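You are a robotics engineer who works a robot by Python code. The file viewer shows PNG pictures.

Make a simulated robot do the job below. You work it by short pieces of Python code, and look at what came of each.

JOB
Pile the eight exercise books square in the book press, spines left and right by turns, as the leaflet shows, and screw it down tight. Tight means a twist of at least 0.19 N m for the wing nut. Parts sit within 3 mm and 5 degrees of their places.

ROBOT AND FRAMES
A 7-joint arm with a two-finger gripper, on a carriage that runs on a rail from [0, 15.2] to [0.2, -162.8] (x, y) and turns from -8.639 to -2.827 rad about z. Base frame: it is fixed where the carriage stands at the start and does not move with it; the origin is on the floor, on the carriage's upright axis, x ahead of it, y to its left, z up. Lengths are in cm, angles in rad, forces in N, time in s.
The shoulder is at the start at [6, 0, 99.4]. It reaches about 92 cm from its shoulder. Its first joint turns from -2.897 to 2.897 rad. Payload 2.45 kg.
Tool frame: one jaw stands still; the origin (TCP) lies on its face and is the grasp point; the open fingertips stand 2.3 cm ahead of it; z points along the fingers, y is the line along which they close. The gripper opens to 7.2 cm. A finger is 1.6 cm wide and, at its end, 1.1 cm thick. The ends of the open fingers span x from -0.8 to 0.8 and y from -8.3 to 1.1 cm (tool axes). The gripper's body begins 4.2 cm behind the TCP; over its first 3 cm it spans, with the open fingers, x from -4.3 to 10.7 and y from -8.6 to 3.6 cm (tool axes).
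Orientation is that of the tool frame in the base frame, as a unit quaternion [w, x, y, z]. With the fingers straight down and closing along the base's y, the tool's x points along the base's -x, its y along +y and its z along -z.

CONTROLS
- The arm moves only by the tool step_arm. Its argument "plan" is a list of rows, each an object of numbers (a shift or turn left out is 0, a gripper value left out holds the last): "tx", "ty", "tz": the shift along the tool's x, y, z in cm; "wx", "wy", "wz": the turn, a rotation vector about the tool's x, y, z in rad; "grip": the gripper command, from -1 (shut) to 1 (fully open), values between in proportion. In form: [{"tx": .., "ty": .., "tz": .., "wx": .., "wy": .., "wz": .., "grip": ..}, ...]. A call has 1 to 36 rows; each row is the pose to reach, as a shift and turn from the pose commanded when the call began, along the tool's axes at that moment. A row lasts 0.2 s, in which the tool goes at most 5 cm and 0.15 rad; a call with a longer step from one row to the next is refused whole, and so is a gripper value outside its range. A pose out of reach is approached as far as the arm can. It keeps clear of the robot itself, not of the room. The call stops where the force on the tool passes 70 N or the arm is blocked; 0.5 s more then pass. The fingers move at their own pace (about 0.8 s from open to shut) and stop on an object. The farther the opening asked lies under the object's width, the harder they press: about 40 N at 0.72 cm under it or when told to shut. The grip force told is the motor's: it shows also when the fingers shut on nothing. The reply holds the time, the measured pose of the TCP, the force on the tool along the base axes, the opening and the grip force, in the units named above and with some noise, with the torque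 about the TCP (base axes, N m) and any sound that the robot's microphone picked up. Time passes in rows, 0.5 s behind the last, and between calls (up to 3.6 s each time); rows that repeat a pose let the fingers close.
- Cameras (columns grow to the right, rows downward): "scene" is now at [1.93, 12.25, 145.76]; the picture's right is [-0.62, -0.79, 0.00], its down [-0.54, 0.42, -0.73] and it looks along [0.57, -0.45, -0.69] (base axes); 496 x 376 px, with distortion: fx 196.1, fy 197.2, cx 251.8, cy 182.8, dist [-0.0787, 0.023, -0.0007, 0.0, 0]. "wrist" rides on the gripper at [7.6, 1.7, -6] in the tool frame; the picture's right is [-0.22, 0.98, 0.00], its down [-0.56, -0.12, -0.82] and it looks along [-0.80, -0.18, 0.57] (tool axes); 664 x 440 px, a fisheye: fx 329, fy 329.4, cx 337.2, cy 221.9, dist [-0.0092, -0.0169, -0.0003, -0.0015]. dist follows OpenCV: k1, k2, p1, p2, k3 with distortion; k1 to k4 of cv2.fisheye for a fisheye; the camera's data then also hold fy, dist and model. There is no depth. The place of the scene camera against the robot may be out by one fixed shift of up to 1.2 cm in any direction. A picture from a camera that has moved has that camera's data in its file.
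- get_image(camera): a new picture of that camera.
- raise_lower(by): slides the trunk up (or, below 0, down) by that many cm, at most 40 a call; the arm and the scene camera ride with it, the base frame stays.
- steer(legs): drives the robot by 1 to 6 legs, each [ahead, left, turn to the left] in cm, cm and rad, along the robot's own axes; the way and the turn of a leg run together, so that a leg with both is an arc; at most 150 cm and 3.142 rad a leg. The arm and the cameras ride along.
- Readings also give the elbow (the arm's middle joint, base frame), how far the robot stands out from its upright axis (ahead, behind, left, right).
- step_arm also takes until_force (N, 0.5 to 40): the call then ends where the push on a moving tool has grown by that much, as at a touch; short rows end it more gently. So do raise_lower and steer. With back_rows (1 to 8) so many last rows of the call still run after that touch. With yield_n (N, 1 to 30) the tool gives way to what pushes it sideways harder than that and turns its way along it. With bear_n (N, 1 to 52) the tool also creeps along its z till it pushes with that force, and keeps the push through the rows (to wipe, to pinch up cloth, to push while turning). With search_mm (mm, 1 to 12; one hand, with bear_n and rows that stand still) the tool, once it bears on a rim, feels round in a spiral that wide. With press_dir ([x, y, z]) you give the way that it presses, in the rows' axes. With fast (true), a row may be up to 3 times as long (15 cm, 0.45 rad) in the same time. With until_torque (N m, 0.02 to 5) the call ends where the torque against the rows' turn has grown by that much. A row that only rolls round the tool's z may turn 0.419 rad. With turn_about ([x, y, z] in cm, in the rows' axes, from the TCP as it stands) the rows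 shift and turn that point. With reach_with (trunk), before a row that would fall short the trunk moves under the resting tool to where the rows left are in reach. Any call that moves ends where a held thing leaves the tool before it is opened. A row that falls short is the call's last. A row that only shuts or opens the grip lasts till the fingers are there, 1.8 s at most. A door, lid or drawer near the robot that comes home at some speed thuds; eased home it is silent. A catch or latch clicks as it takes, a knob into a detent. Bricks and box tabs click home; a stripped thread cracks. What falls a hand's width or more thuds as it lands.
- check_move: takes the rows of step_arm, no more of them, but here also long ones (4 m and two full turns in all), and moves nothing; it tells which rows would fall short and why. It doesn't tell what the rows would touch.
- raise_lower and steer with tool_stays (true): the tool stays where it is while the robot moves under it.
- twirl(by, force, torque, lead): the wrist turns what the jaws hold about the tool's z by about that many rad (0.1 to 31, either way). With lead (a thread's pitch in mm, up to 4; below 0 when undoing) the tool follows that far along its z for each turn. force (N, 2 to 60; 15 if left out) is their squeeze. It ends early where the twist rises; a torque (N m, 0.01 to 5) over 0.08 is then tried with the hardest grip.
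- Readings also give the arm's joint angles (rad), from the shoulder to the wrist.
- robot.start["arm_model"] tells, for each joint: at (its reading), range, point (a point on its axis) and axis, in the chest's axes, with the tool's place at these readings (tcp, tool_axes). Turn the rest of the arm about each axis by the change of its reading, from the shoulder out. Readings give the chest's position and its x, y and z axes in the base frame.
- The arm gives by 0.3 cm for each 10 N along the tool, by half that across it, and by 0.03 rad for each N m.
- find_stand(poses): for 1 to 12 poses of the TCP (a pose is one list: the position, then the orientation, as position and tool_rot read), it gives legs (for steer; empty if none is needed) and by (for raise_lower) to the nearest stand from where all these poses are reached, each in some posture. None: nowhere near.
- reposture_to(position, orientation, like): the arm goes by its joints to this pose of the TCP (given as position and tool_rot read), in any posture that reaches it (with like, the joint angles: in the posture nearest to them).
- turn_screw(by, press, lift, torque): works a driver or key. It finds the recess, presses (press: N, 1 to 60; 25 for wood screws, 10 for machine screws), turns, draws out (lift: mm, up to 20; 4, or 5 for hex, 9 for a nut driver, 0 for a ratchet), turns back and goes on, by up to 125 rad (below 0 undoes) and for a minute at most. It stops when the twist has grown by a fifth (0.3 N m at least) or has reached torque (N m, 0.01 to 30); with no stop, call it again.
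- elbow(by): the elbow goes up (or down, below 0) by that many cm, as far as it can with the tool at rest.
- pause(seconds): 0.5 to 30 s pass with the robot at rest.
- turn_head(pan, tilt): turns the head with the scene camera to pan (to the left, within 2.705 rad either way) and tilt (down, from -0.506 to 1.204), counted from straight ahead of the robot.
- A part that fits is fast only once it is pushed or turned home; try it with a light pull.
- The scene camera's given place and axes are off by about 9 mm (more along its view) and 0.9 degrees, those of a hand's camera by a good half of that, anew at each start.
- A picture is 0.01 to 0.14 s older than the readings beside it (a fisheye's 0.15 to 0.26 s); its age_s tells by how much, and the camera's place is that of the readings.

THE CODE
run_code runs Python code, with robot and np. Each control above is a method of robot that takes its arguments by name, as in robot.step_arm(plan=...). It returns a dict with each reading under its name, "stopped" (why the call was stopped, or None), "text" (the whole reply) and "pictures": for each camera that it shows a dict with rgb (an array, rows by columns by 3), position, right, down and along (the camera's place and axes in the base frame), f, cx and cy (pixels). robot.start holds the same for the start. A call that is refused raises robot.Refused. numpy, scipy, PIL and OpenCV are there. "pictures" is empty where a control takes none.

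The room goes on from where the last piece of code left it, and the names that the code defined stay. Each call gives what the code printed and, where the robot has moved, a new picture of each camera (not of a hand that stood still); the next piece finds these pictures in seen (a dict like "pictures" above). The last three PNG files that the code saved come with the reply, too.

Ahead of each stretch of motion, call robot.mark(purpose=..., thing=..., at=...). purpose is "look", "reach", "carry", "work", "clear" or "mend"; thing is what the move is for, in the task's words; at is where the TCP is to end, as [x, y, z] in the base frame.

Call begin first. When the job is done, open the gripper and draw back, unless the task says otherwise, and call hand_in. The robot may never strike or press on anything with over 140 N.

Request:
begin()

```text
The code runs in /workdir/runs/start0.
t: 0.0
position: [13.7, -40.41, 106.95]
tool_rot: [-0.001, 0.0, 1.0, -0.001]
wrist_force: [-0.1, 0.0, -0.1]
ft_torque: [0.0, 0.03, -0.03]
gripper_width: 7.2
gripper_force: 0.0
joint angles: [1.414, 0.188, 0.037, 1.925, -0.34, 1.208, -1.705]
elbow: [8.05, -10.89, 138.59]
trunk travel left (down, up): [-47.7, 11.3]
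robot x, y, heading: [-0.09, 0.08, 0.001]
stands out: [21.9, 22.8, 36.2, 183.8]
chest position: [0.03, -0.03, 99.37]
chest axes: [[1.0, 0.0, 0.0], [0.0, 1.0, 0.0], [0.0, 0.0, 1.0]]
head pan, tilt: [-0.665, 0.756]
at 0 s; pictures: scene, wrist
```

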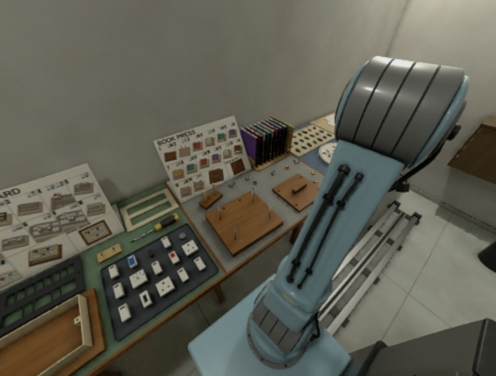

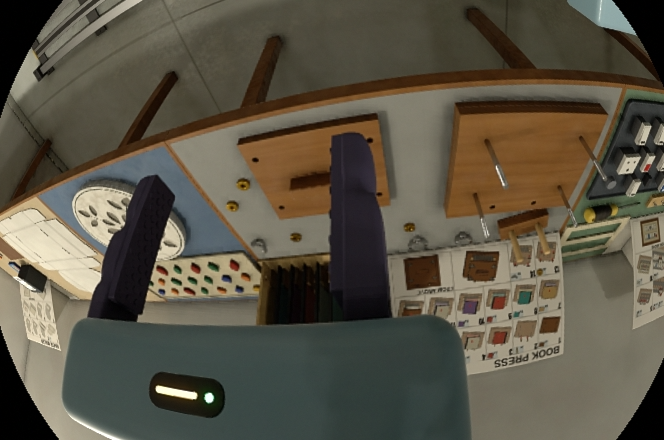

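```python
import os, json
print(os.getcwd(), os.listdir('.'))
s=robot.start
for k,v in s.items():
    if k!='pictures': print(k, v)
for c,p in s['pictures'].items():
    print(c,{k:(v if k!='rgb' else v.shape) for k,v in p.items()})
from PIL import Image
import cv2
im=Image.fromarray(s['pictures']['scene']['rgb'])
im.crop((140,100,350,280)).resize((1260,1080),Image.LANCZOS).save('a.png')
im=Image.fromarray(s['pictures']['wrist']['rgb'])
im.rotate(180).resize((1660,1100),Image.LANCZOS).save('b.png')
print([m for m in dir(robot) if not m.startswith('_')])
```

```text
/workdir/runs/start0 ['now.json', '.link', '.new', '.mark', '.shown', 'printed.txt', 'pics']
stopped None
text t: 0.0
position: [13.7, -40.41, 106.95]
tool_rot: [-0.001, 0.0, 1.0, -0.001]
wrist_force: [-0.1, 0.0, -0.1]
ft_torque: [0.0, 0.03, -0.03]
gripper_width: 7.2
gripper_force: 0.0
joint angles: [1.414, 0.188, 0.037, 1.925, -0.34, 1.208, -1.705]
elbow: [8.05, -10.89, 138.59]
trunk travel left (down, up): [-47.7, 11.3]
robot x, y, heading: [-0.09, 0.08, 0.001]
stands out: [21.9, 22.8, 36.2, 183.8]
chest position: [0.03, -0.03, 99.37]
chest axes: [[1.0, 0.0, 0.0], [0.0, 1.0, 0.0], [0.0, 0.0, 1.0]]
head pan, tilt: [-0.665, 0.756]
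t 0.0
position [13.7, -40.41, 106.95]
tool_rot [-0.001, 0.0, 1.0, -0.001]
wrist_force [-0.1, 0.0, -0.1]
ft_torque [0.0, 0.03, -0.03]
gripper_width 7.2
gripper_force 0.0
joint angles [1.414, 0.188, 0.037, 1.925, -0.34, 1.208, -1.705]
elbow [8.05, -10.89, 138.59]
trunk travel left (down, up) [-47.7, 11.3]
robot x, y, heading [-0.09, 0.08, 0.001]
stands out [21.9, 22.8, 36.2, 183.8]
chest position [0.03, -0.03, 99.37]
chest axes [[1.0, 0.0, 0.0], [0.0, 1.0, 0.0], [0.0, 0.0, 1.0]]
head pan, tilt [-0.665, 0.756]
arm_model {'at': [1.41372, 0.18832, 0.03683, 1.92545, -0.34034, 1.20759, -1.70554], 'range': [[-2.86234, 2.86234], [-1.46608, 2.05949], [-2.56563, 2.56563], [0.03491, 2.56563], [-2.86234, 2.86234], [-2.86234, 2.86234], [-3.00197, 3.00197]], 'point': [[6.0, 0.0, -16.84], [6.0, 0.0, 0.0], [6.36, -2.25, 11.96], [7.92, -11.19, 39.15], [10.02, -21.84, 37.08], [13.72, -40.35, 25.69], [13.72, -40.35, 18.69]], 'axis': [[0.0, 0.0, -1.0], [0.9877, 0.1565, 0.0], [0.0293, -0.1848, 0.9823], [0.9813, 0.1921, 0.0069], [0.168, -0.8397, -0.5165], [0.8581, -0.1163, -0.5002], [0.0, 0.0, -1.0]], 'slides': [False, False, False, False, False, False, False], 'tcp': [13.72, -40.35, 7.53], 'tool_axes': [[-1.0, 0.0, 0.0], [0.0, 1.0, 0.0], [0.0, 0.0, -1.0]]}
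scene {'position': array([  1.93,  12.25, 145.76]), 'right': array([-0.6164, -0.7874,  0.    ]), 'down': array([-0.5405,  0.4231, -0.7272]), 'along': array([ 0.5726, -0.4483, -0.6864]), 'f': 196.1, 'cx': 251.8, 'cy': 182.8, 'fy': 197.2, 'dist': array([-0.0787,  0.023 , -0.0007,  0.    ,  0.    ]), 'model': 'radial', 'age_s': 0.019, 'rgb': (376, 496, 3)}
wrist {'position': array([  6.09, -38.67, 112.96]), 'right': array([ 0.2166,  0.9763, -0.    ]), 'down': array([ 0.5601, -0.1242,  0.8191]), 'along': array([ 0.7996, -0.1774, -0.5737]), 'f': 329.0, 'cx': 337.2, 'cy': 221.9, 'fy': 329.4, 'dist': array([-0.0092, -0.0169, -0.0003, -0.0015]), 'model': 'fisheye', 'age_s': 0.17, 'rgb': (440, 664, 3)}
['Refused', 'start']
at 0 s; pictures: a.png, b.png
```

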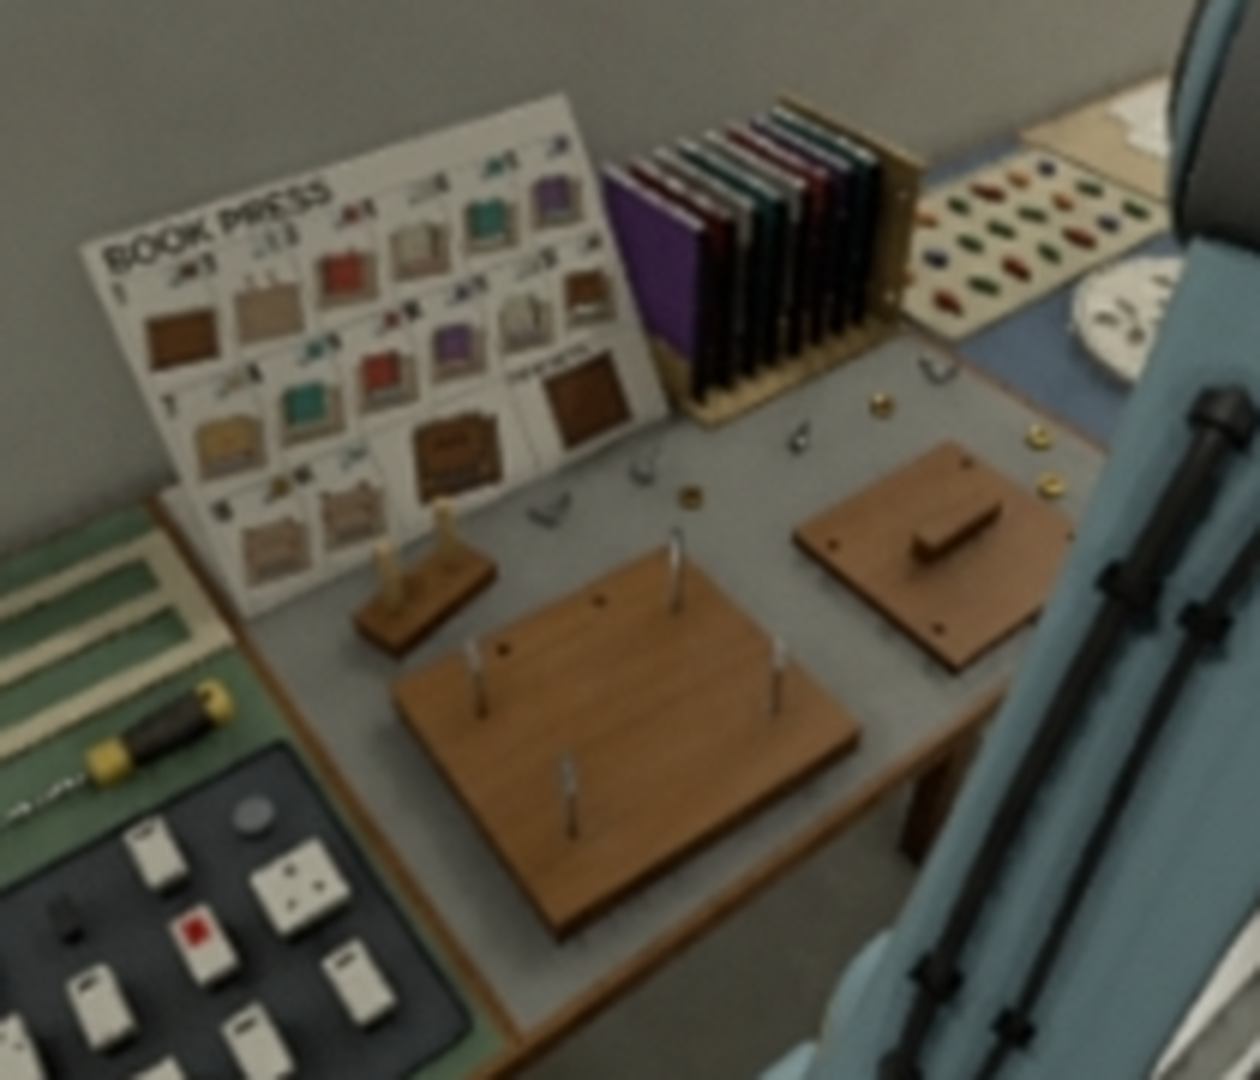

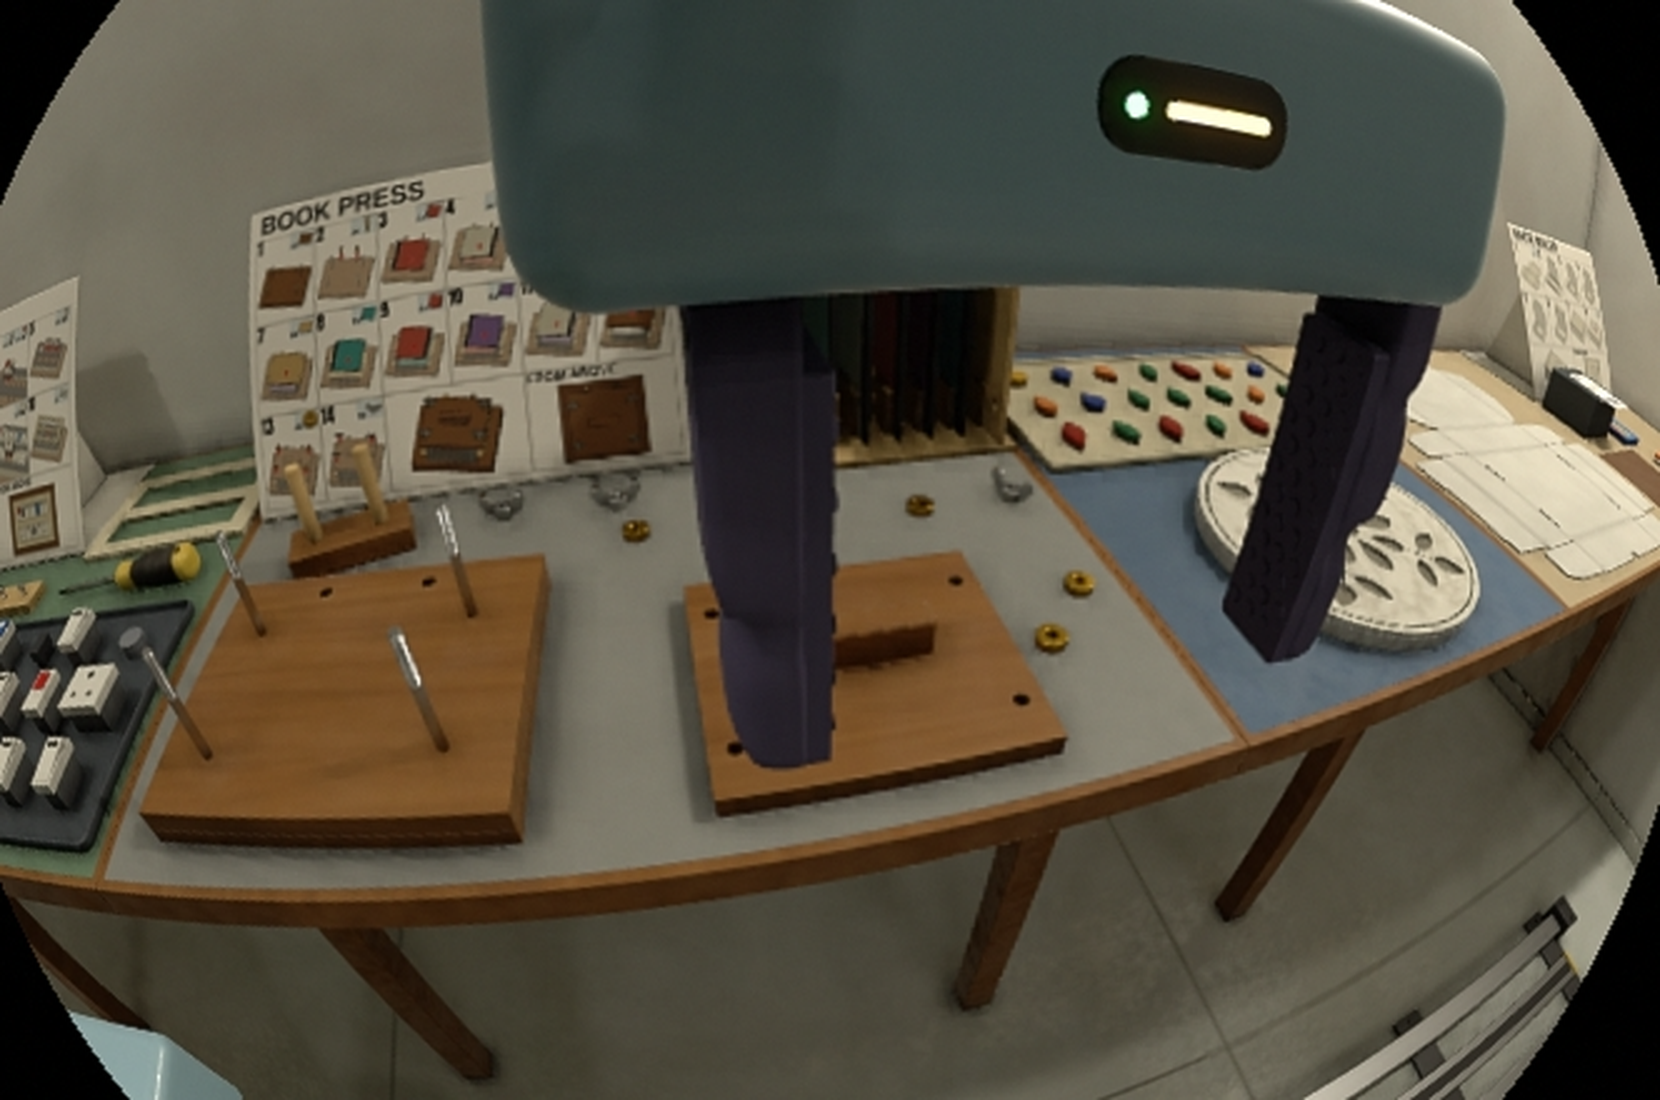

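```python
lib = r'''
import numpy as np, cv2
from PIL import Image, ImageDraw
from scipy.spatial.transform import Rotation as Rot
def camR(p): 
    R=np.array([p['right'],p['down'],p['along']],float)
    u,s,vt=np.linalg.svd(R); return u@vt
def proj(p,X):
    X=np.asarray(X,float); sh=X.shape[:-1]; X=X.reshape(-1,3)
    c=(X-p['position'])@camR(p).T
    d=p['dist']
    if p['model']=='fisheye':
        r=np.hypot(c[:,0],c[:,1])+1e-12; th=np.arctan2(r,c[:,2])
        td=th*(1+d[0]*th**2+d[1]*th**4+d[2]*th**6+d[3]*th**8)
        x=c[:,0]/r*td; y=c[:,1]/r*td
    else:
        a=c[:,0]/c[:,2]; b=c[:,1]/c[:,2]; r2=a*a+b*b
        k=1+d[0]*r2+d[1]*r2**2+d[4]*r2**3
        x=a*k+2*d[2]*a*b+d[3]*(r2+2*a*a); y=b*k+d[2]*(r2+2*b*b)+2*d[3]*a*b
    return np.stack([p['f']*x+p['cx'],p['fy']*y+p['cy']],-1).reshape(sh+(2,))
def ray(p,uv):
    uv=np.asarray(uv,float); sh=uv.shape[:-1]; uv=uv.reshape(-1,2)
    x=(uv[:,0]-p['cx'])/p['f']; y=(uv[:,1]-p['cy'])/p['fy']; d=p['dist']
    if p['model']=='fisheye':
        td=np.hypot(x,y)+1e-12; th=td.copy()
        for i in range(20):
            f=th*(1+d[0]*th**2+d[1]*th**4+d[2]*th**6+d[3]*th**8)-td
            g=1+3*d[0]*th**2+5*d[1]*th**4+7*d[2]*th**6+9*d[3]*th**8
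            th-=f/g
        c=np.stack([x/td*np.sin(th),y/td*np.sin(th),np.cos(th)],-1)
    else:
        a=x.copy(); b=y.copy()
        for i in range(40):
            r2=a*a+b*b; k=1+d[0]*r2+d[1]*r2**2+d[4]*r2**3
            a=(x-2*d[2]*a*b-d[3]*(r2+2*a*a))/k; b=(y-d[2]*(r2+2*b*b)-2*d[3]*a*b)/k
        c=np.stack([a,b,np.ones_like(a)],-1); c/=np.linalg.norm(c,axis=1)[:,None]
    return (c@camR(p)).reshape(sh+(3,))
def onplane(p,uv,z=None,n=None,o=None):
    r=ray(p,uv)
    if n is None: n=np.array([0,0,1.]); o=np.array([0,0,z])
    t=((o-p['position'])@n)/(r@n)
    return p['position']+r*np.asarray(t)[...,None]
def tri(obs):
    A=np.zeros((3,3)); b=np.zeros(3)
    for p,uv in obs:
        r=ray(p,uv); M=np.eye(3)-np.outer(r,r); A+=M; b+=M@p['position']
    X=np.linalg.solve(A,b)
    return X,[np.round(proj(p,X)-np.array(uv),1) for p,uv in obs]
def crop(p,box,k,name,grid=20,gamma=1.0,marks=None,rot=False):
    rgb=p['rgb'] if isinstance(p,dict) else p
    a=np.clip(rgb.astype(float)/255,0,1)**gamma*255
    im=Image.fromarray(a.astype(np.uint8)).crop(box); im=im.resize((int(im.width*k),int(im.height*k)),Image.BICUBIC)
    W,H=im.size
    if rot: im=im.rotate(180)
    def P(u,v):
        x=(u-box[0]+.5)*k; y=(v-box[1]+.5)*k
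        return (W-x,H-y) if rot else (x,y)
    d=ImageDraw.Draw(im)
    if grid:
        for u in range((box[0]//grid+1)*grid,box[2],grid):
            x=P(u,0)[0]; d.line([x,0,x,8],fill=(255,255,0)); d.text((x+2,8),str(u),fill=(255,255,0))
            for v in range((box[1]//grid+1)*grid,box[3],grid):
                y=P(0,v)[1]; d.line([x-2,y,x+2,y],fill=(0,255,255)); d.line([x,y-2,x,y+2],fill=(0,255,255))
        for v in range((box[1]//grid+1)*grid,box[3],grid):
            y=P(0,v)[1]; d.line([0,y,8,y],fill=(255,255,0)); d.text((10,y-5),str(v),fill=(255,255,0))
    if marks is not None:
        for m in np.asarray(marks).reshape(-1,2):
            x,y=P(*m); d.ellipse([x-2,y-2,x+2,y+2],outline=(255,0,0))
    im.save(name); return im
def planeview(p,o,ex,ey,w,h,s,gamma=1.0):
    # picture of a plane: o top-left, ex to the right, ey downward, s px per cm
    U,V=np.meshgrid((np.arange(int(w*s))+.5)/s,(np.arange(int(h*s))+.5)/s)
    X=np.asarray(o,float)+U[...,None]*np.asarray(ex,float)+V[...,None]*np.asarray(ey,float)
    uv=proj(p,X).astype(np.float32)
    a=cv2.remap(p['rgb'].astype(np.float32),uv[...,0],uv[...,1],cv2.INTER_CUBIC)
    return (np.clip(a/255,0,1)**gamma*255).astype(np.uint8)
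def top(p,z,x0,x1,y0,y1,s,name=None,grid=5,gamma=1.0,marks=None):
    # seen from above: +x up, +y left
    a=planeview(p,[x1,y1,z],[0,-1,0],[-1,0,0],y1-y0,x1-x0,s,gamma)
    im=Image.fromarray(a); d=ImageDraw.Draw(im)
    if grid:
        xs=np.arange(np.ceil(x0/grid)*grid,x1,grid); ys=np.arange(np.ceil(y0/grid)*grid,y1,grid)
        for x in xs:
            d.text((2,(x1-x)*s-5),'%g'%x,fill=(255,255,0))
            for y in ys:
                u,v=(y1-y)*s,(x1-x)*s; d.line([u-3,v,u+3,v],fill=(0,255,255)); d.line([u,v-3,u,v+3],fill=(0,255,255))
        for y in ys: d.text(((y1-y)*s-8,2),'%g'%y,fill=(255,255,0))
    if marks is not None:
        for m in marks:
            u,v=(y1-m[1])*s,(x1-m[0])*s; d.ellipse([u-3,v-3,u+3,v+3],outline=(255,0,0))
    if name: im.save(name)
    return im
def q2R(q): return Rot.from_quat([q[1],q[2],q[3],q[0]]).as_matrix()
def R2q(R):
    q=Rot.from_matrix(R).as_quat(); return [float(q[3]),float(q[0]),float(q[1]),float(q[2])]
'''
open('lib.py','w').write(lib); exec(lib)
np.set_printoptions(precision=3,suppress=True,linewidth=150)
r=robot.get_image(camera='scene'); print(r.keys()); print(r['text'])
def avg(cam,n=6):
    ps=[robot.get_image(camera=cam) for i in range(n)]
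    p=dict(ps[-1]['pictures'][cam]); p['rgb']=np.mean([q['pictures'][cam]['rgb'].astype(float) for q in ps],0)
    for k in ['position','right','down','along']: p[k]=np.mean([q['pictures'][cam][k] for q in ps],0)
    p['reads']=ps
    return p
S0=avg('scene',8); W0=avg('wrist',8)
crop(S0,(150,110,330,270),7,'a.png',grid=10,gamma=0.8)
crop(W0,(400,80,640,290),6,'b.png',grid=10,gamma=0.8,rot=True)
crop(W0,(200,90,440,340),5,'c.png',grid=10,gamma=0.8,rot=True)
```

```text
dict_keys(['stopped', 'text', 'taken', 'pictures'])
taken
at 0 s; pictures: a.png, b.png, c.png
```

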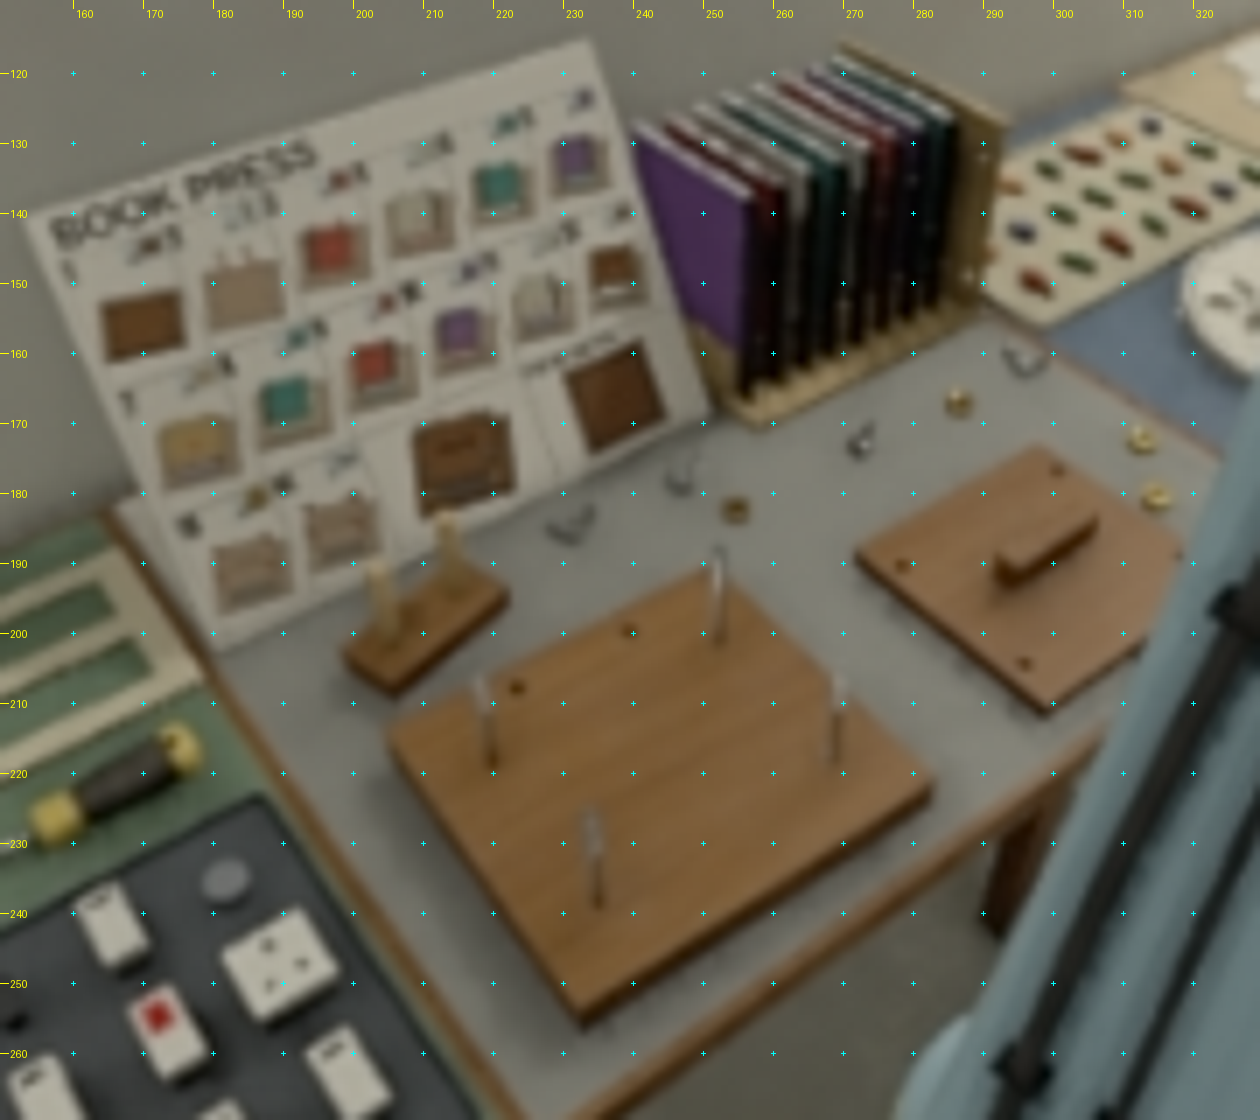

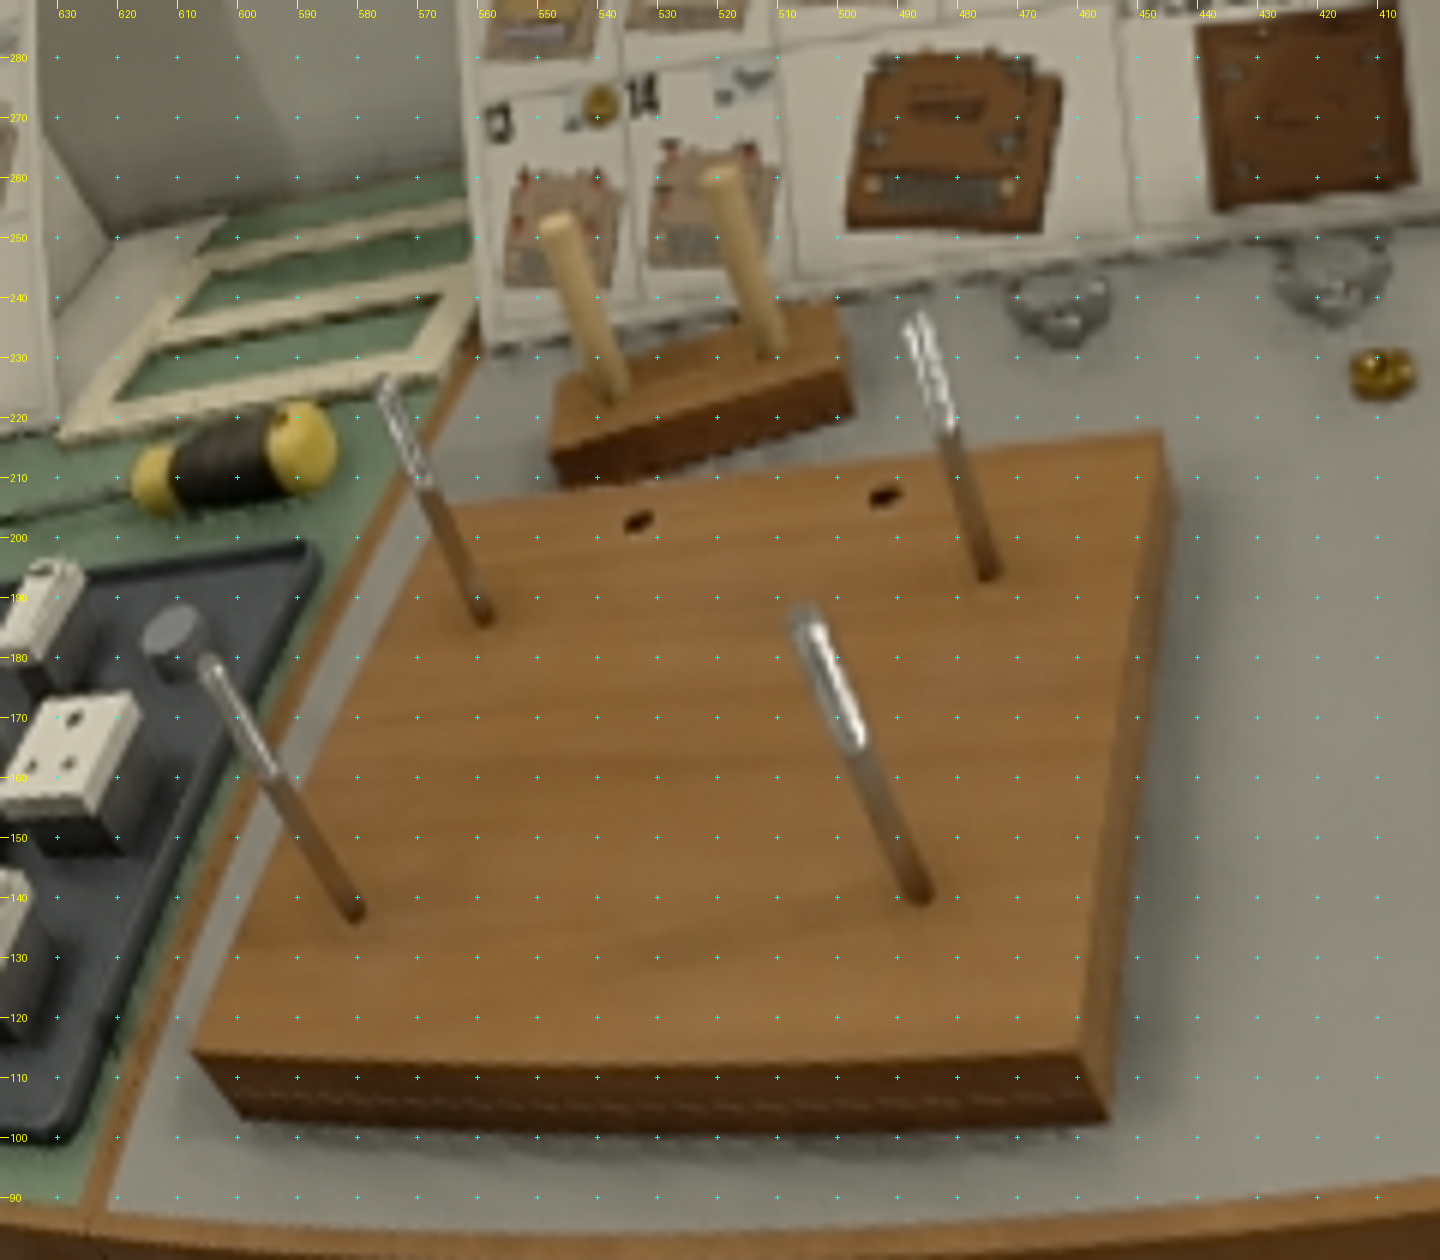

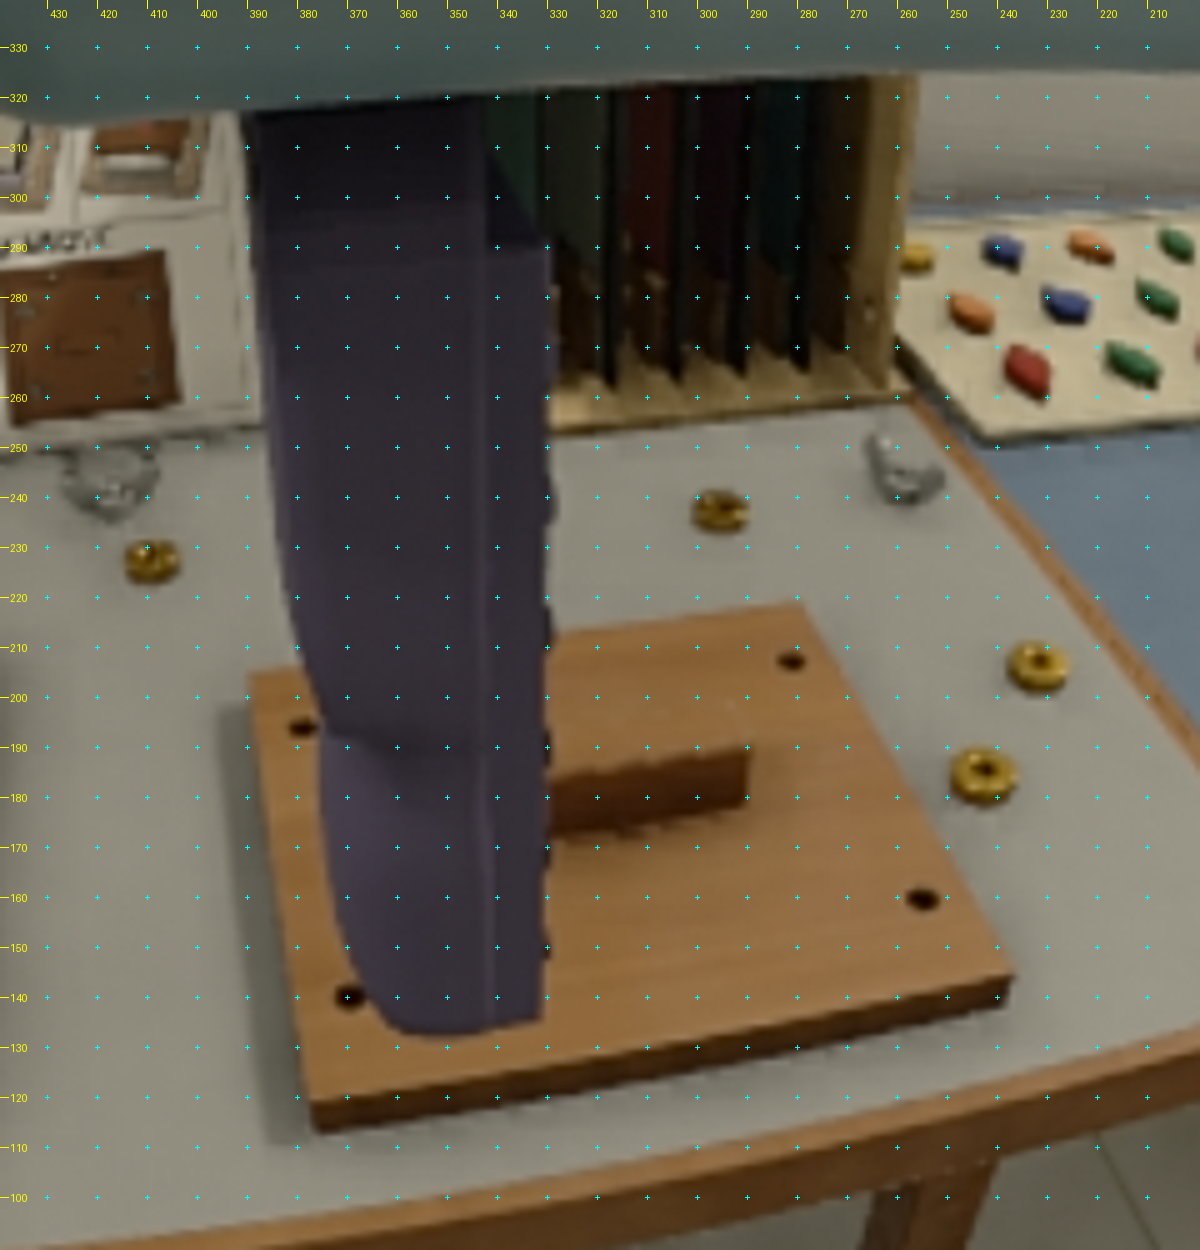

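```python
pts={
'base_FL':((232.8,253.2),(607.7,114.3)),
'base_FR':((283,221),(460,115.3)),
'base_BR':((251.5,190.3),(446,218)),
'holeL':((223.4,207.8),(533.2,202.6)),
'holeR':((239.3,199.5),(492.2,207)),
'stud_FL':((235,238.7),(580.5,137.3)),
'stud_FR':((268.8,218.6),(486,140.3)),
'stud_BL':((219.8,218.6),(558.8,186.5)),
'stud_BR':((252.2,201.3),(474.8,194)),
'studtop_FL':((233.8,224.8),(605.3,179.3)),
'studtop_FR':((269.7,206.5),(505.8,188)),
'studtop_BL':((218.2,207),(576,226)),
'studtop_BR':((252.4,188.3),(487,236.7)),
'pegL':((203.3,190.6),(546.8,252.5)),
'pegR':((213.1,183.4),(519.6,260.5)),
'pl_hFL':((295.9,204.4),(369.5,140.2)),
'pl_hBL':((278.3,190.4),(379,194)),
'pl_hBR':((300.6,176.7),(281,207.2)),
'pl_FL':((298.9,210),(377.3,119.5)),
'w1':((254.5,182.3),(409,227.3)),
'w2':((286.4,167),(295.4,237.3)),
'w3':((312.7,172.4),(231.8,206.2)),
'w4':((314.8,180.5),(242.7,184.5)),
'n1':((231,185.5),(462.7,236)),
'n2':((246.7,178.6),(417.5,239)),
'n4':((295.8,161.7),(258,242)),
'leaf_BL':((180.5,202.5),(559,231)),
'leaf_TL':((152.5,140.5),(562.5,353.5)),
'rack_FR':((290.5,154.5),(258,260)),
}
G={}
for k,(a,b) in pts.items():
    X,e=tri([(S0,a),(W0,b)]); G[k]=X; print(k,X,e)
```

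```text
base_FL [32.923 -3.109 79.794] [array([-0.5, -1.4]), array([ 0.5, -3.2])]
base_FR [ 32.548 -28.039  78.704] [array([-0.5, -1.7]), array([ 1. , -5.4])]
base_BR [ 54.918 -29.066  78.902] [array([ 0. , -2.3]), array([ 2. , -5.8])]
holeL [ 53.442 -12.127  79.359] [array([-0.2, -1.8]), array([ 1.2, -4.2])]
holeR [ 53.246 -20.595  79.226] [array([-0.1, -1.9]), array([ 1.4, -4.6])]
stud_FL [37.556 -7.254 79.589] [array([-0.5, -1.8]), array([ 0.8, -4.2])]
stud_FR [ 36.978 -24.025  79.182] [array([-0.4, -2. ]), array([ 1.2, -5.6])]
stud_BL [49.364 -7.758 79.476] [array([-0.2, -1.9]), array([ 1.1, -4.2])]
stud_BR [ 48.717 -24.531  79.31 ] [array([-0.1, -1.9]), array([ 1.5, -5. ])]
studtop_FL [37.541 -7.464 88.369] [array([-0.3, -1.5]), array([ 0.9, -3.7])]
studtop_FR [ 36.945 -23.838  87.693] [array([-0.3, -2.9]), array([ 2.5, -8.6])]
studtop_BL [48.839 -7.883 87.926] [array([-0.2, -2.9]), array([ 2.1, -6.5])]
studtop_BR [ 48.575 -24.608  87.717] [array([ 0. , -2.2]), array([ 2. , -5.7])]
pegL [62.442 -8.227 85.433] [array([ 0. , -2.1]), array([ 1.5, -4.2])]
pegR [ 63.979 -14.054  85.324] [array([ 0.1, -2.2]), array([ 1.7, -4.7])]
pl_hFL [ 36.326 -40.509  76.943] [array([-0.3, -1.8]), array([ 1.4, -5.8])]
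pl_hBL [ 47.952 -40.472  77.175] [array([ 0. , -2.1]), array([ 2., -6.])]
pl_hBR [ 48.308 -57.783  76.667] [array([ 0.4, -2.2]), array([ 2.8, -6.1])]
pl_FL [ 33.113 -39.016  76.842] [array([-0.3, -1.5]), array([ 0.9, -4.8])]
w1 [ 60.797 -35.735  76.011] [array([ 0.1, -2.2]), array([ 2. , -5.3])]
w2 [ 59.773 -58.853  75.659] [array([ 0.5, -2.2]), array([ 2.9, -5.6])]
w3 [ 47.36  -67.504  75.364] [array([ 0.6, -2.2]), array([ 3.2, -6.1])]
w4 [ 42.391 -62.964  75.239] [array([ 0.3, -2.2]), array([ 2.8, -6.3])]
n1 [ 65.823 -24.291  76.658] [array([ 0.1, -2.2]), array([ 1.8, -5. ])]
n2 [ 65.408 -34.102  76.212] [array([ 0.2, -2.1]), array([ 1.9, -4.9])]
n4 [ 60.036 -67.412  75.476] [array([ 0.8, -2.3]), array([ 3.4, -5.8])]
leaf_BL [70.511  1.33  76.746] [array([-0.1, -1.6]), array([ 1., -3.])]
leaf_TL [ 85.185   0.835 103.229] [array([ 0.3, -2.2]), array([ 1.6, -3.5])]
rack_FR [ 67.06  -70.368  75.703] [array([ 1. , -2.5]), array([ 3.8, -5.9])]
at 0 s; pictures: none, as the robot has not moved
```

```python
for q in W0['reads'][:4]:
    p=q['pictures']['wrist']; print(p['position'],p['right'],p['along'],p['age_s'], p['rgb'].mean())
lib2=r'''
AM=robot.start['arm_model']
_at=np.array(AM['at']); _pt=np.array(AM['point']); _ax=np.array(AM['axis']); _ax/=np.linalg.norm(_ax,axis=1)[:,None]; _rg=np.array(AM['range'])
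def fk(q,chest=(0,0,99.4)):
    R=np.eye(3); t=np.zeros(3); P=[]; A=[]
    for i in range(7):
        P.append(R@_pt[i]+t); A.append(R@_ax[i])
        Ri=Rot.from_rotvec(_ax[i]*(q[i]-_at[i])).as_matrix()
        t=t+R@(_pt[i]-Ri@_pt[i]); R=R@Ri
    c=np.array(chest,float)
    return R@np.array(AM['tcp'])+t+c, R@np.array(AM['tool_axes']).T, np.array(P)+c, np.array(A)
def ik(p,R,q0,chest,it=100,mid=0.0):
    q=np.array(q0,float)
    for k in range(it):
        x,Rq,P,A=fk(q,chest)
        e=np.r_[(p-x)/30,Rot.from_matrix(R@Rq.T).as_rotvec()]
        if np.linalg.norm(e)<1e-4: break
        J=np.vstack([np.cross(A,x-P).T/30,A.T])
        dq=J.T@np.linalg.solve(J@J.T+1e-3*np.eye(6),e)
        dq*=min(1,0.3/np.abs(dq).max())
        q=np.clip(q+dq,_rg[:,0],_rg[:,1])
    return q,np.linalg.norm(e)
def Rz(a): return Rot.from_rotvec([0,0,a]).as_matrix()
def Ry(a): return Rot.from_rotvec([0,a,0]).as_matrix()
def Rx(a): return Rot.from_rotvec([a,0,0]).as_matrix()
DOWN=np.diag([-1.,1,-1])
rad=np.radians
'''
open('lib2.py','w').write(lib2); exec(lib2)
print(fk(robot.start['joint angles'])[:2])
# leaflet plane
o=G['leaf_TL']; ey=G['leaf_BL']-G['leaf_TL']; print(np.linalg.norm(ey)); ey/=np.linalg.norm(ey)
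a=planeview(W0,o,[0,-1,0],ey,44,31,30,0.9); Image.fromarray(a).save('a.png')
a=planeview(S0,o+[0,0,1],[0,-1,0],ey,46,33,30,0.9); Image.fromarray(a).save('b.png')
top(W0,75.3,25,90,-75,10,14,'c.png')
```

```text
[  6.09 -38.67 112.96] [ 0.217  0.976 -0.   ] [ 0.8   -0.177 -0.574] 0.17 81.87641931361811
[  6.09 -38.67 112.96] [ 0.217  0.976 -0.   ] [ 0.8   -0.177 -0.574] 0.17 83.48950689120117
[  6.09 -38.67 112.96] [ 0.217  0.976 -0.   ] [ 0.8   -0.177 -0.574] 0.17 77.7007507301935
[  6.09 -38.67 112.96] [ 0.217  0.976 -0.   ] [ 0.8   -0.177 -0.574] 0.17 83.7436130887185
(array([ 13.724, -40.355, 106.957]), array([[-1.   ,  0.001,  0.001],
       [ 0.001,  1.   , -0.   ],
       [-0.001, -0.   , -1.   ]]))
30.281202157085268
at 0 s; pictures: a.png, b.png, c.png
```

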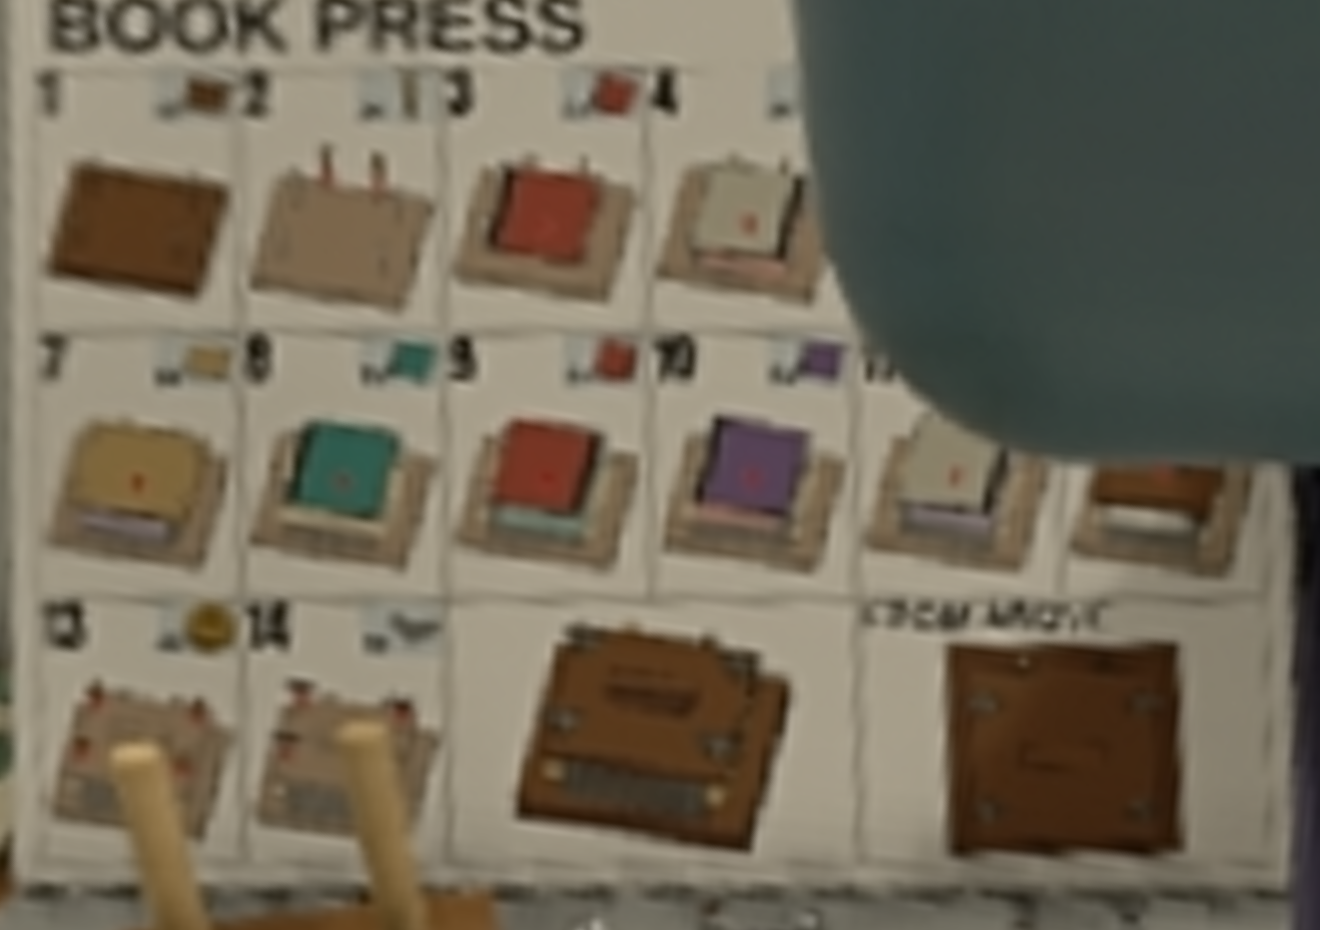

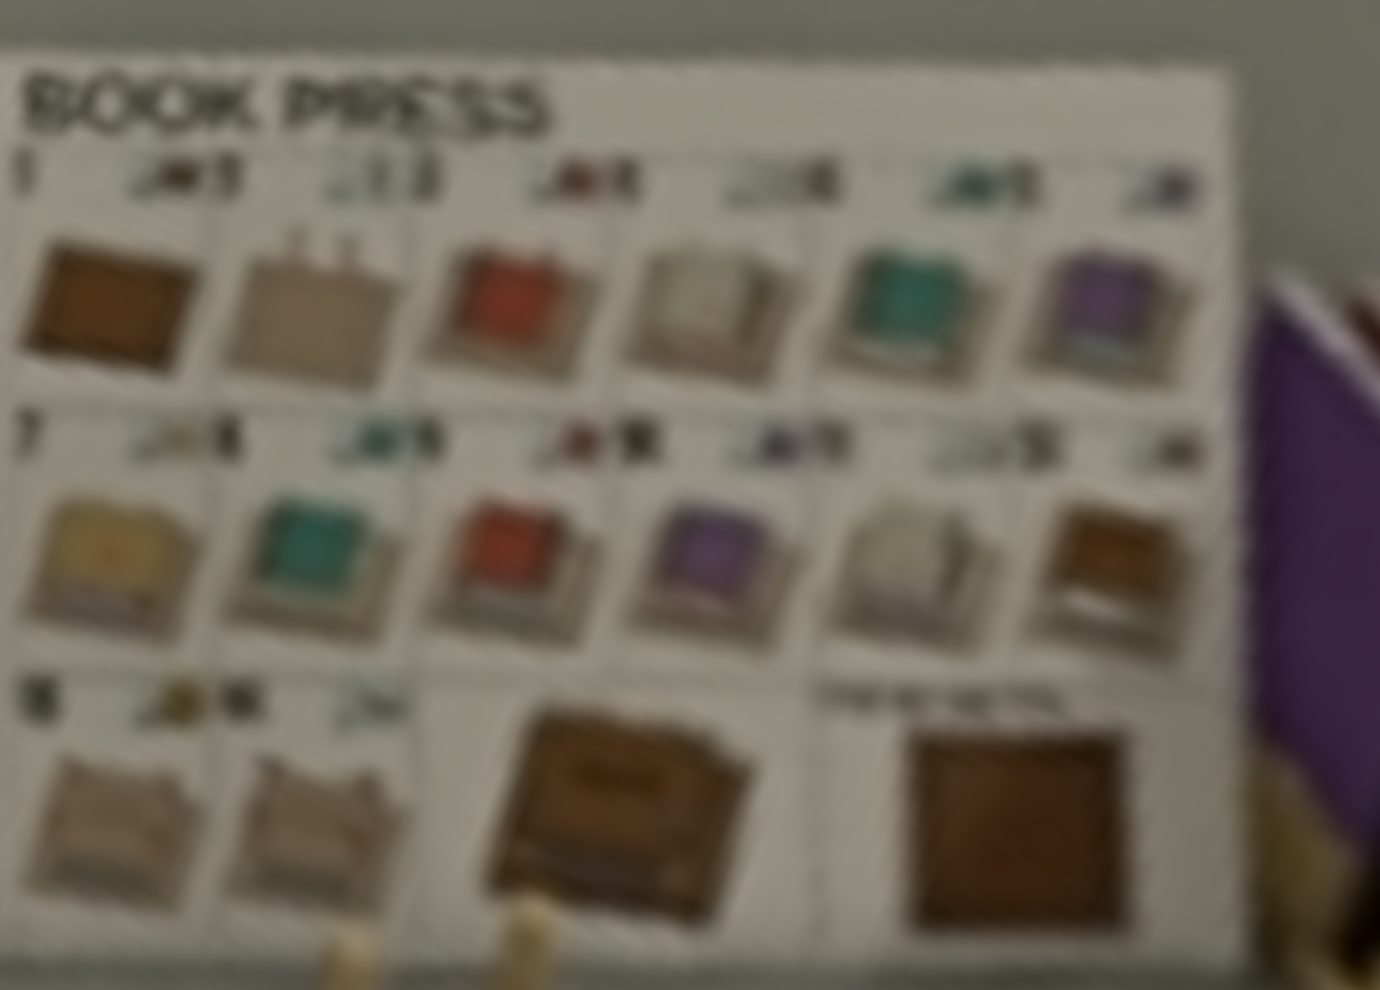

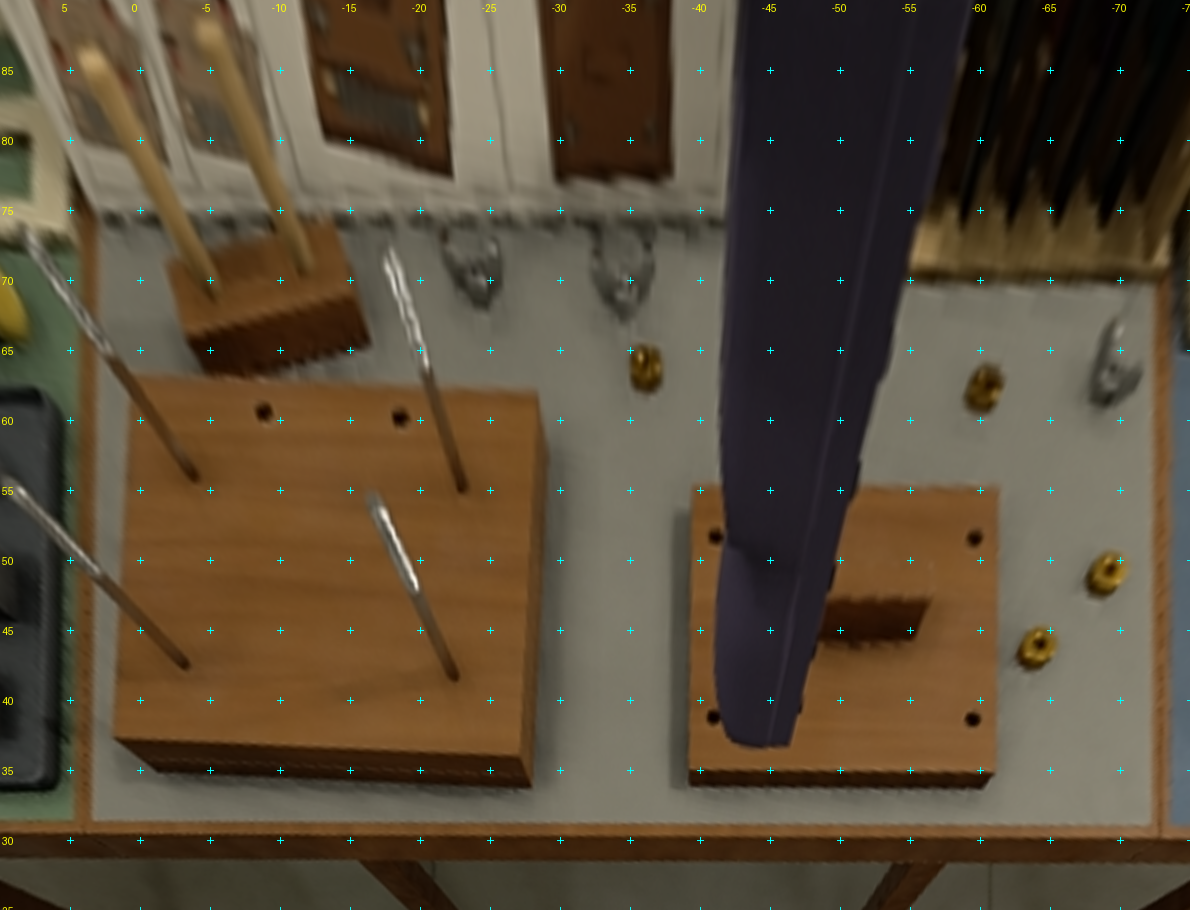

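```python
lib3=r'''
from scipy.spatial.transform import Slerp
import pickle
ST={'last':robot.start,'grip':1.0,'cmd':None}
VIEWS={}
def cur():
    r=ST['last']; return np.array(r['position'],float), q2R(r['tool_rot'])
def base():
    return ST['cmd'] if ST['cmd'] is not None else cur()
def gw(w): return float(np.clip(w/3.6-1,-1,1))
def ang(A,B): return np.linalg.norm(Rot.from_matrix(A.T@B).as_rotvec())
def sample(wps,v=4.0,w=0.13,blend=2.0,ease=2,vend=None,start=None):
    p0,R0=start if start is not None else base()
    P=[np.array(p0,float)]; Rs=[R0]; Gs=[ST['grip']]; V=[]
    for k in wps:
        P.append(np.array(k[0],float)); Rs.append(k[1] if k[1] is not None else Rs[-1])
        Gs.append(k[2] if len(k)>2 and k[2] is not None else Gs[-1]); V.append(k[3] if len(k)>3 else v)
    T=[0]
    for i in range(1,len(P)):
        T.append(T[-1]+max(np.linalg.norm(P[i]-P[i-1])/V[i-1],ang(Rs[i-1],Rs[i])/w,abs(Gs[i]-Gs[i-1])/0.5,1e-3))
    T=np.array(T); P=np.array(P); sl=Slerp(T,Rot.from_matrix(Rs))
    # box filter of width 'ease' rows: eases both ends and rounds corners
    n=int(np.ceil(T[-1]+ease-1e-6)); n=max(n,1); sc=(T[-1]+ease)/n
    out=[]
    for j in range(1,n+1):
        ts=np.clip(j*sc-np.linspace(0,ease,15),0,T[-1])
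        p=np.array([np.interp(ts,T,P[:,a]).mean() for a in range(3)])
        out.append((p,sl(ts).mean().as_matrix(),float(np.interp(ts,T,Gs).mean())))
    return out
def torows(poses,b=None):
    p0,R0=b if b is not None else base(); rows=[]
    for p,R,g in poses:
        t=R0.T@(p-p0); wv=Rot.from_matrix(R0.T@R).as_rotvec()
        row=dict(tx=float(t[0]),ty=float(t[1]),tz=float(t[2]),wx=float(wv[0]),wy=float(wv[1]),wz=float(wv[2]))
        if g is not None: row['grip']=float(np.clip(g,-1,1))
        rows.append(row)
    return rows
def show(r,full=False):
    if full or r['stopped']: print(r['text'])
    else:
        print('t',r['t'],'p',r['position'],'q',r['tool_rot'],'F',r['wrist_force'],'T',r['ft_torque'],'w',r['gripper_width'],'gf',r['gripper_force'],'J',np.round(r['joint angles'],2))
        known=('t','position','tool_rot','wrist_force','ft_torque','gripper_width','gripper_force','joint angles','elbow','trunk travel left (down, up)','robot x, y, heading','stands out','chest position','chest axes','head pan, tilt')
        for l in r['text'].split('\n'):
            if l.split(':')[0] not in known: print('  >>',l)
def run(poses,quiet=False,**kw):
    r=None
    while poses:
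        n=len(poses) if len(poses)<=36 else int(np.ceil(len(poses)/np.ceil(len(poses)/36)))
        ch,poses=poses[:n],poses[n:]
        r=robot.step_arm(plan=torows(ch),**kw); ST['last']=r
        if ch[-1][2] is not None: ST['grip']=ch[-1][2]
        special=any(k in kw for k in ('bear_n','yield_n','turn_about'))
        err=np.linalg.norm(np.array(r['position'])-ch[-1][0])
        if r['stopped'] or special or err>0.8: ST['cmd']=None
        else: ST['cmd']=(ch[-1][0].copy(),ch[-1][1].copy())
        if not quiet or r['stopped']: show(r)
        if r['stopped']: break
        if err>0.8 and not special: print('SHORT by',err); print(r['text']); break
    return r
def go(wps,v=4.0,w=0.13,ease=2,quiet=False,**kw):
    return run(sample(wps,v=v,w=w,ease=ease),quiet=quiet,**kw)
def check(wps,**kw):
    ps=sample(wps,**kw); st=int(np.ceil(len(ps)/36)); ps=ps[::-1][::st][::-1]
    r=robot.check_move(plan=torows(ps)); print(r['text']); return r
def grip(g,n=1,**kw):
    r=robot.step_arm(plan=[{'grip':float(g)}]*n,**kw); ST['last']=r; ST['grip']=g; show(r); return r
def snap(name,cam='wrist',n=3):
    ps=[robot.get_image(camera=cam)['pictures'][cam] for i in range(n)]
    p=dict(ps[-1]); p['rgb']=np.mean([q['rgb'].astype(np.float32) for q in ps],0)
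    p['tcp'],p['R']=cur(); p['cmd']=ST['cmd']; p['width']=ST['last']['gripper_width']; p['J']=ST['last']['joint angles']
    VIEWS[name]=p; pickle.dump(p,open('v_%s.pkl'%name,'wb')); return p
def big(p,name,k=2,gamma=0.85,marks=None):
    H,W=p['rgb'].shape[:2]
    return crop(p,(0,0,W,H),k,name,grid=50,gamma=gamma,rot=p['model']=='fisheye',marks=marks)
'''
open('lib3.py','w').write(lib3); exec(lib3)
W0['tcp'],W0['R']=cur(); W0.pop('reads'); S0.pop('reads'); VIEWS['w0']=W0; VIEWS['s0']=S0
check([((33,-24,108),DOWN),((54,-13,106),DOWN),((62.5,-8,88),DOWN)])
robot.mark(purpose='reach',thing='left stop peg',at=[62.5,-8,85])
r=go([((32,-26,107),DOWN)])
p=snap('w1'); big(p,'a.png')
r=go([((53,-14,106),DOWN)])
p=snap('w2'); big(p,'b.png')
print(p['position'],p['right'],p['down'],p['along'],p['tcp'])
```

```text
every row is in reach
t 2.0 p [31.9, -25.88, 106.99] q [-0.002, 0.0, 1.0, -0.001] F [0.2, -0.3, -0.6] T [-0.02, 0.0, 0.0] w 7.2 gf 0.0 J [ 1.02  0.09  0.25  2.06 -0.35  1.18 -1.08]
  >> joints allow a turn about the tool's z of: [4.014, -1.92]
t 4.2 p [52.98, -14.04, 106.15] q [-0.002, 0.0, 1.0, -0.001] F [0.0, 0.1, -0.1] T [0.0, 0.0, -0.02] w 7.2 gf 0.0 J [ 0.6   0.4   0.42  1.67 -0.55  1.31 -0.49]
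  >> joints allow a turn about the tool's z of: [5.585, -2.793]
[ 45.45 -12.21 112.13] [ 0.219  0.976 -0.001] [ 0.561 -0.124  0.819] [ 0.799 -0.18  -0.574] [ 52.98 -14.04 106.15]
at 4 s; pictures: scene, wrist, a.png, b.png
```

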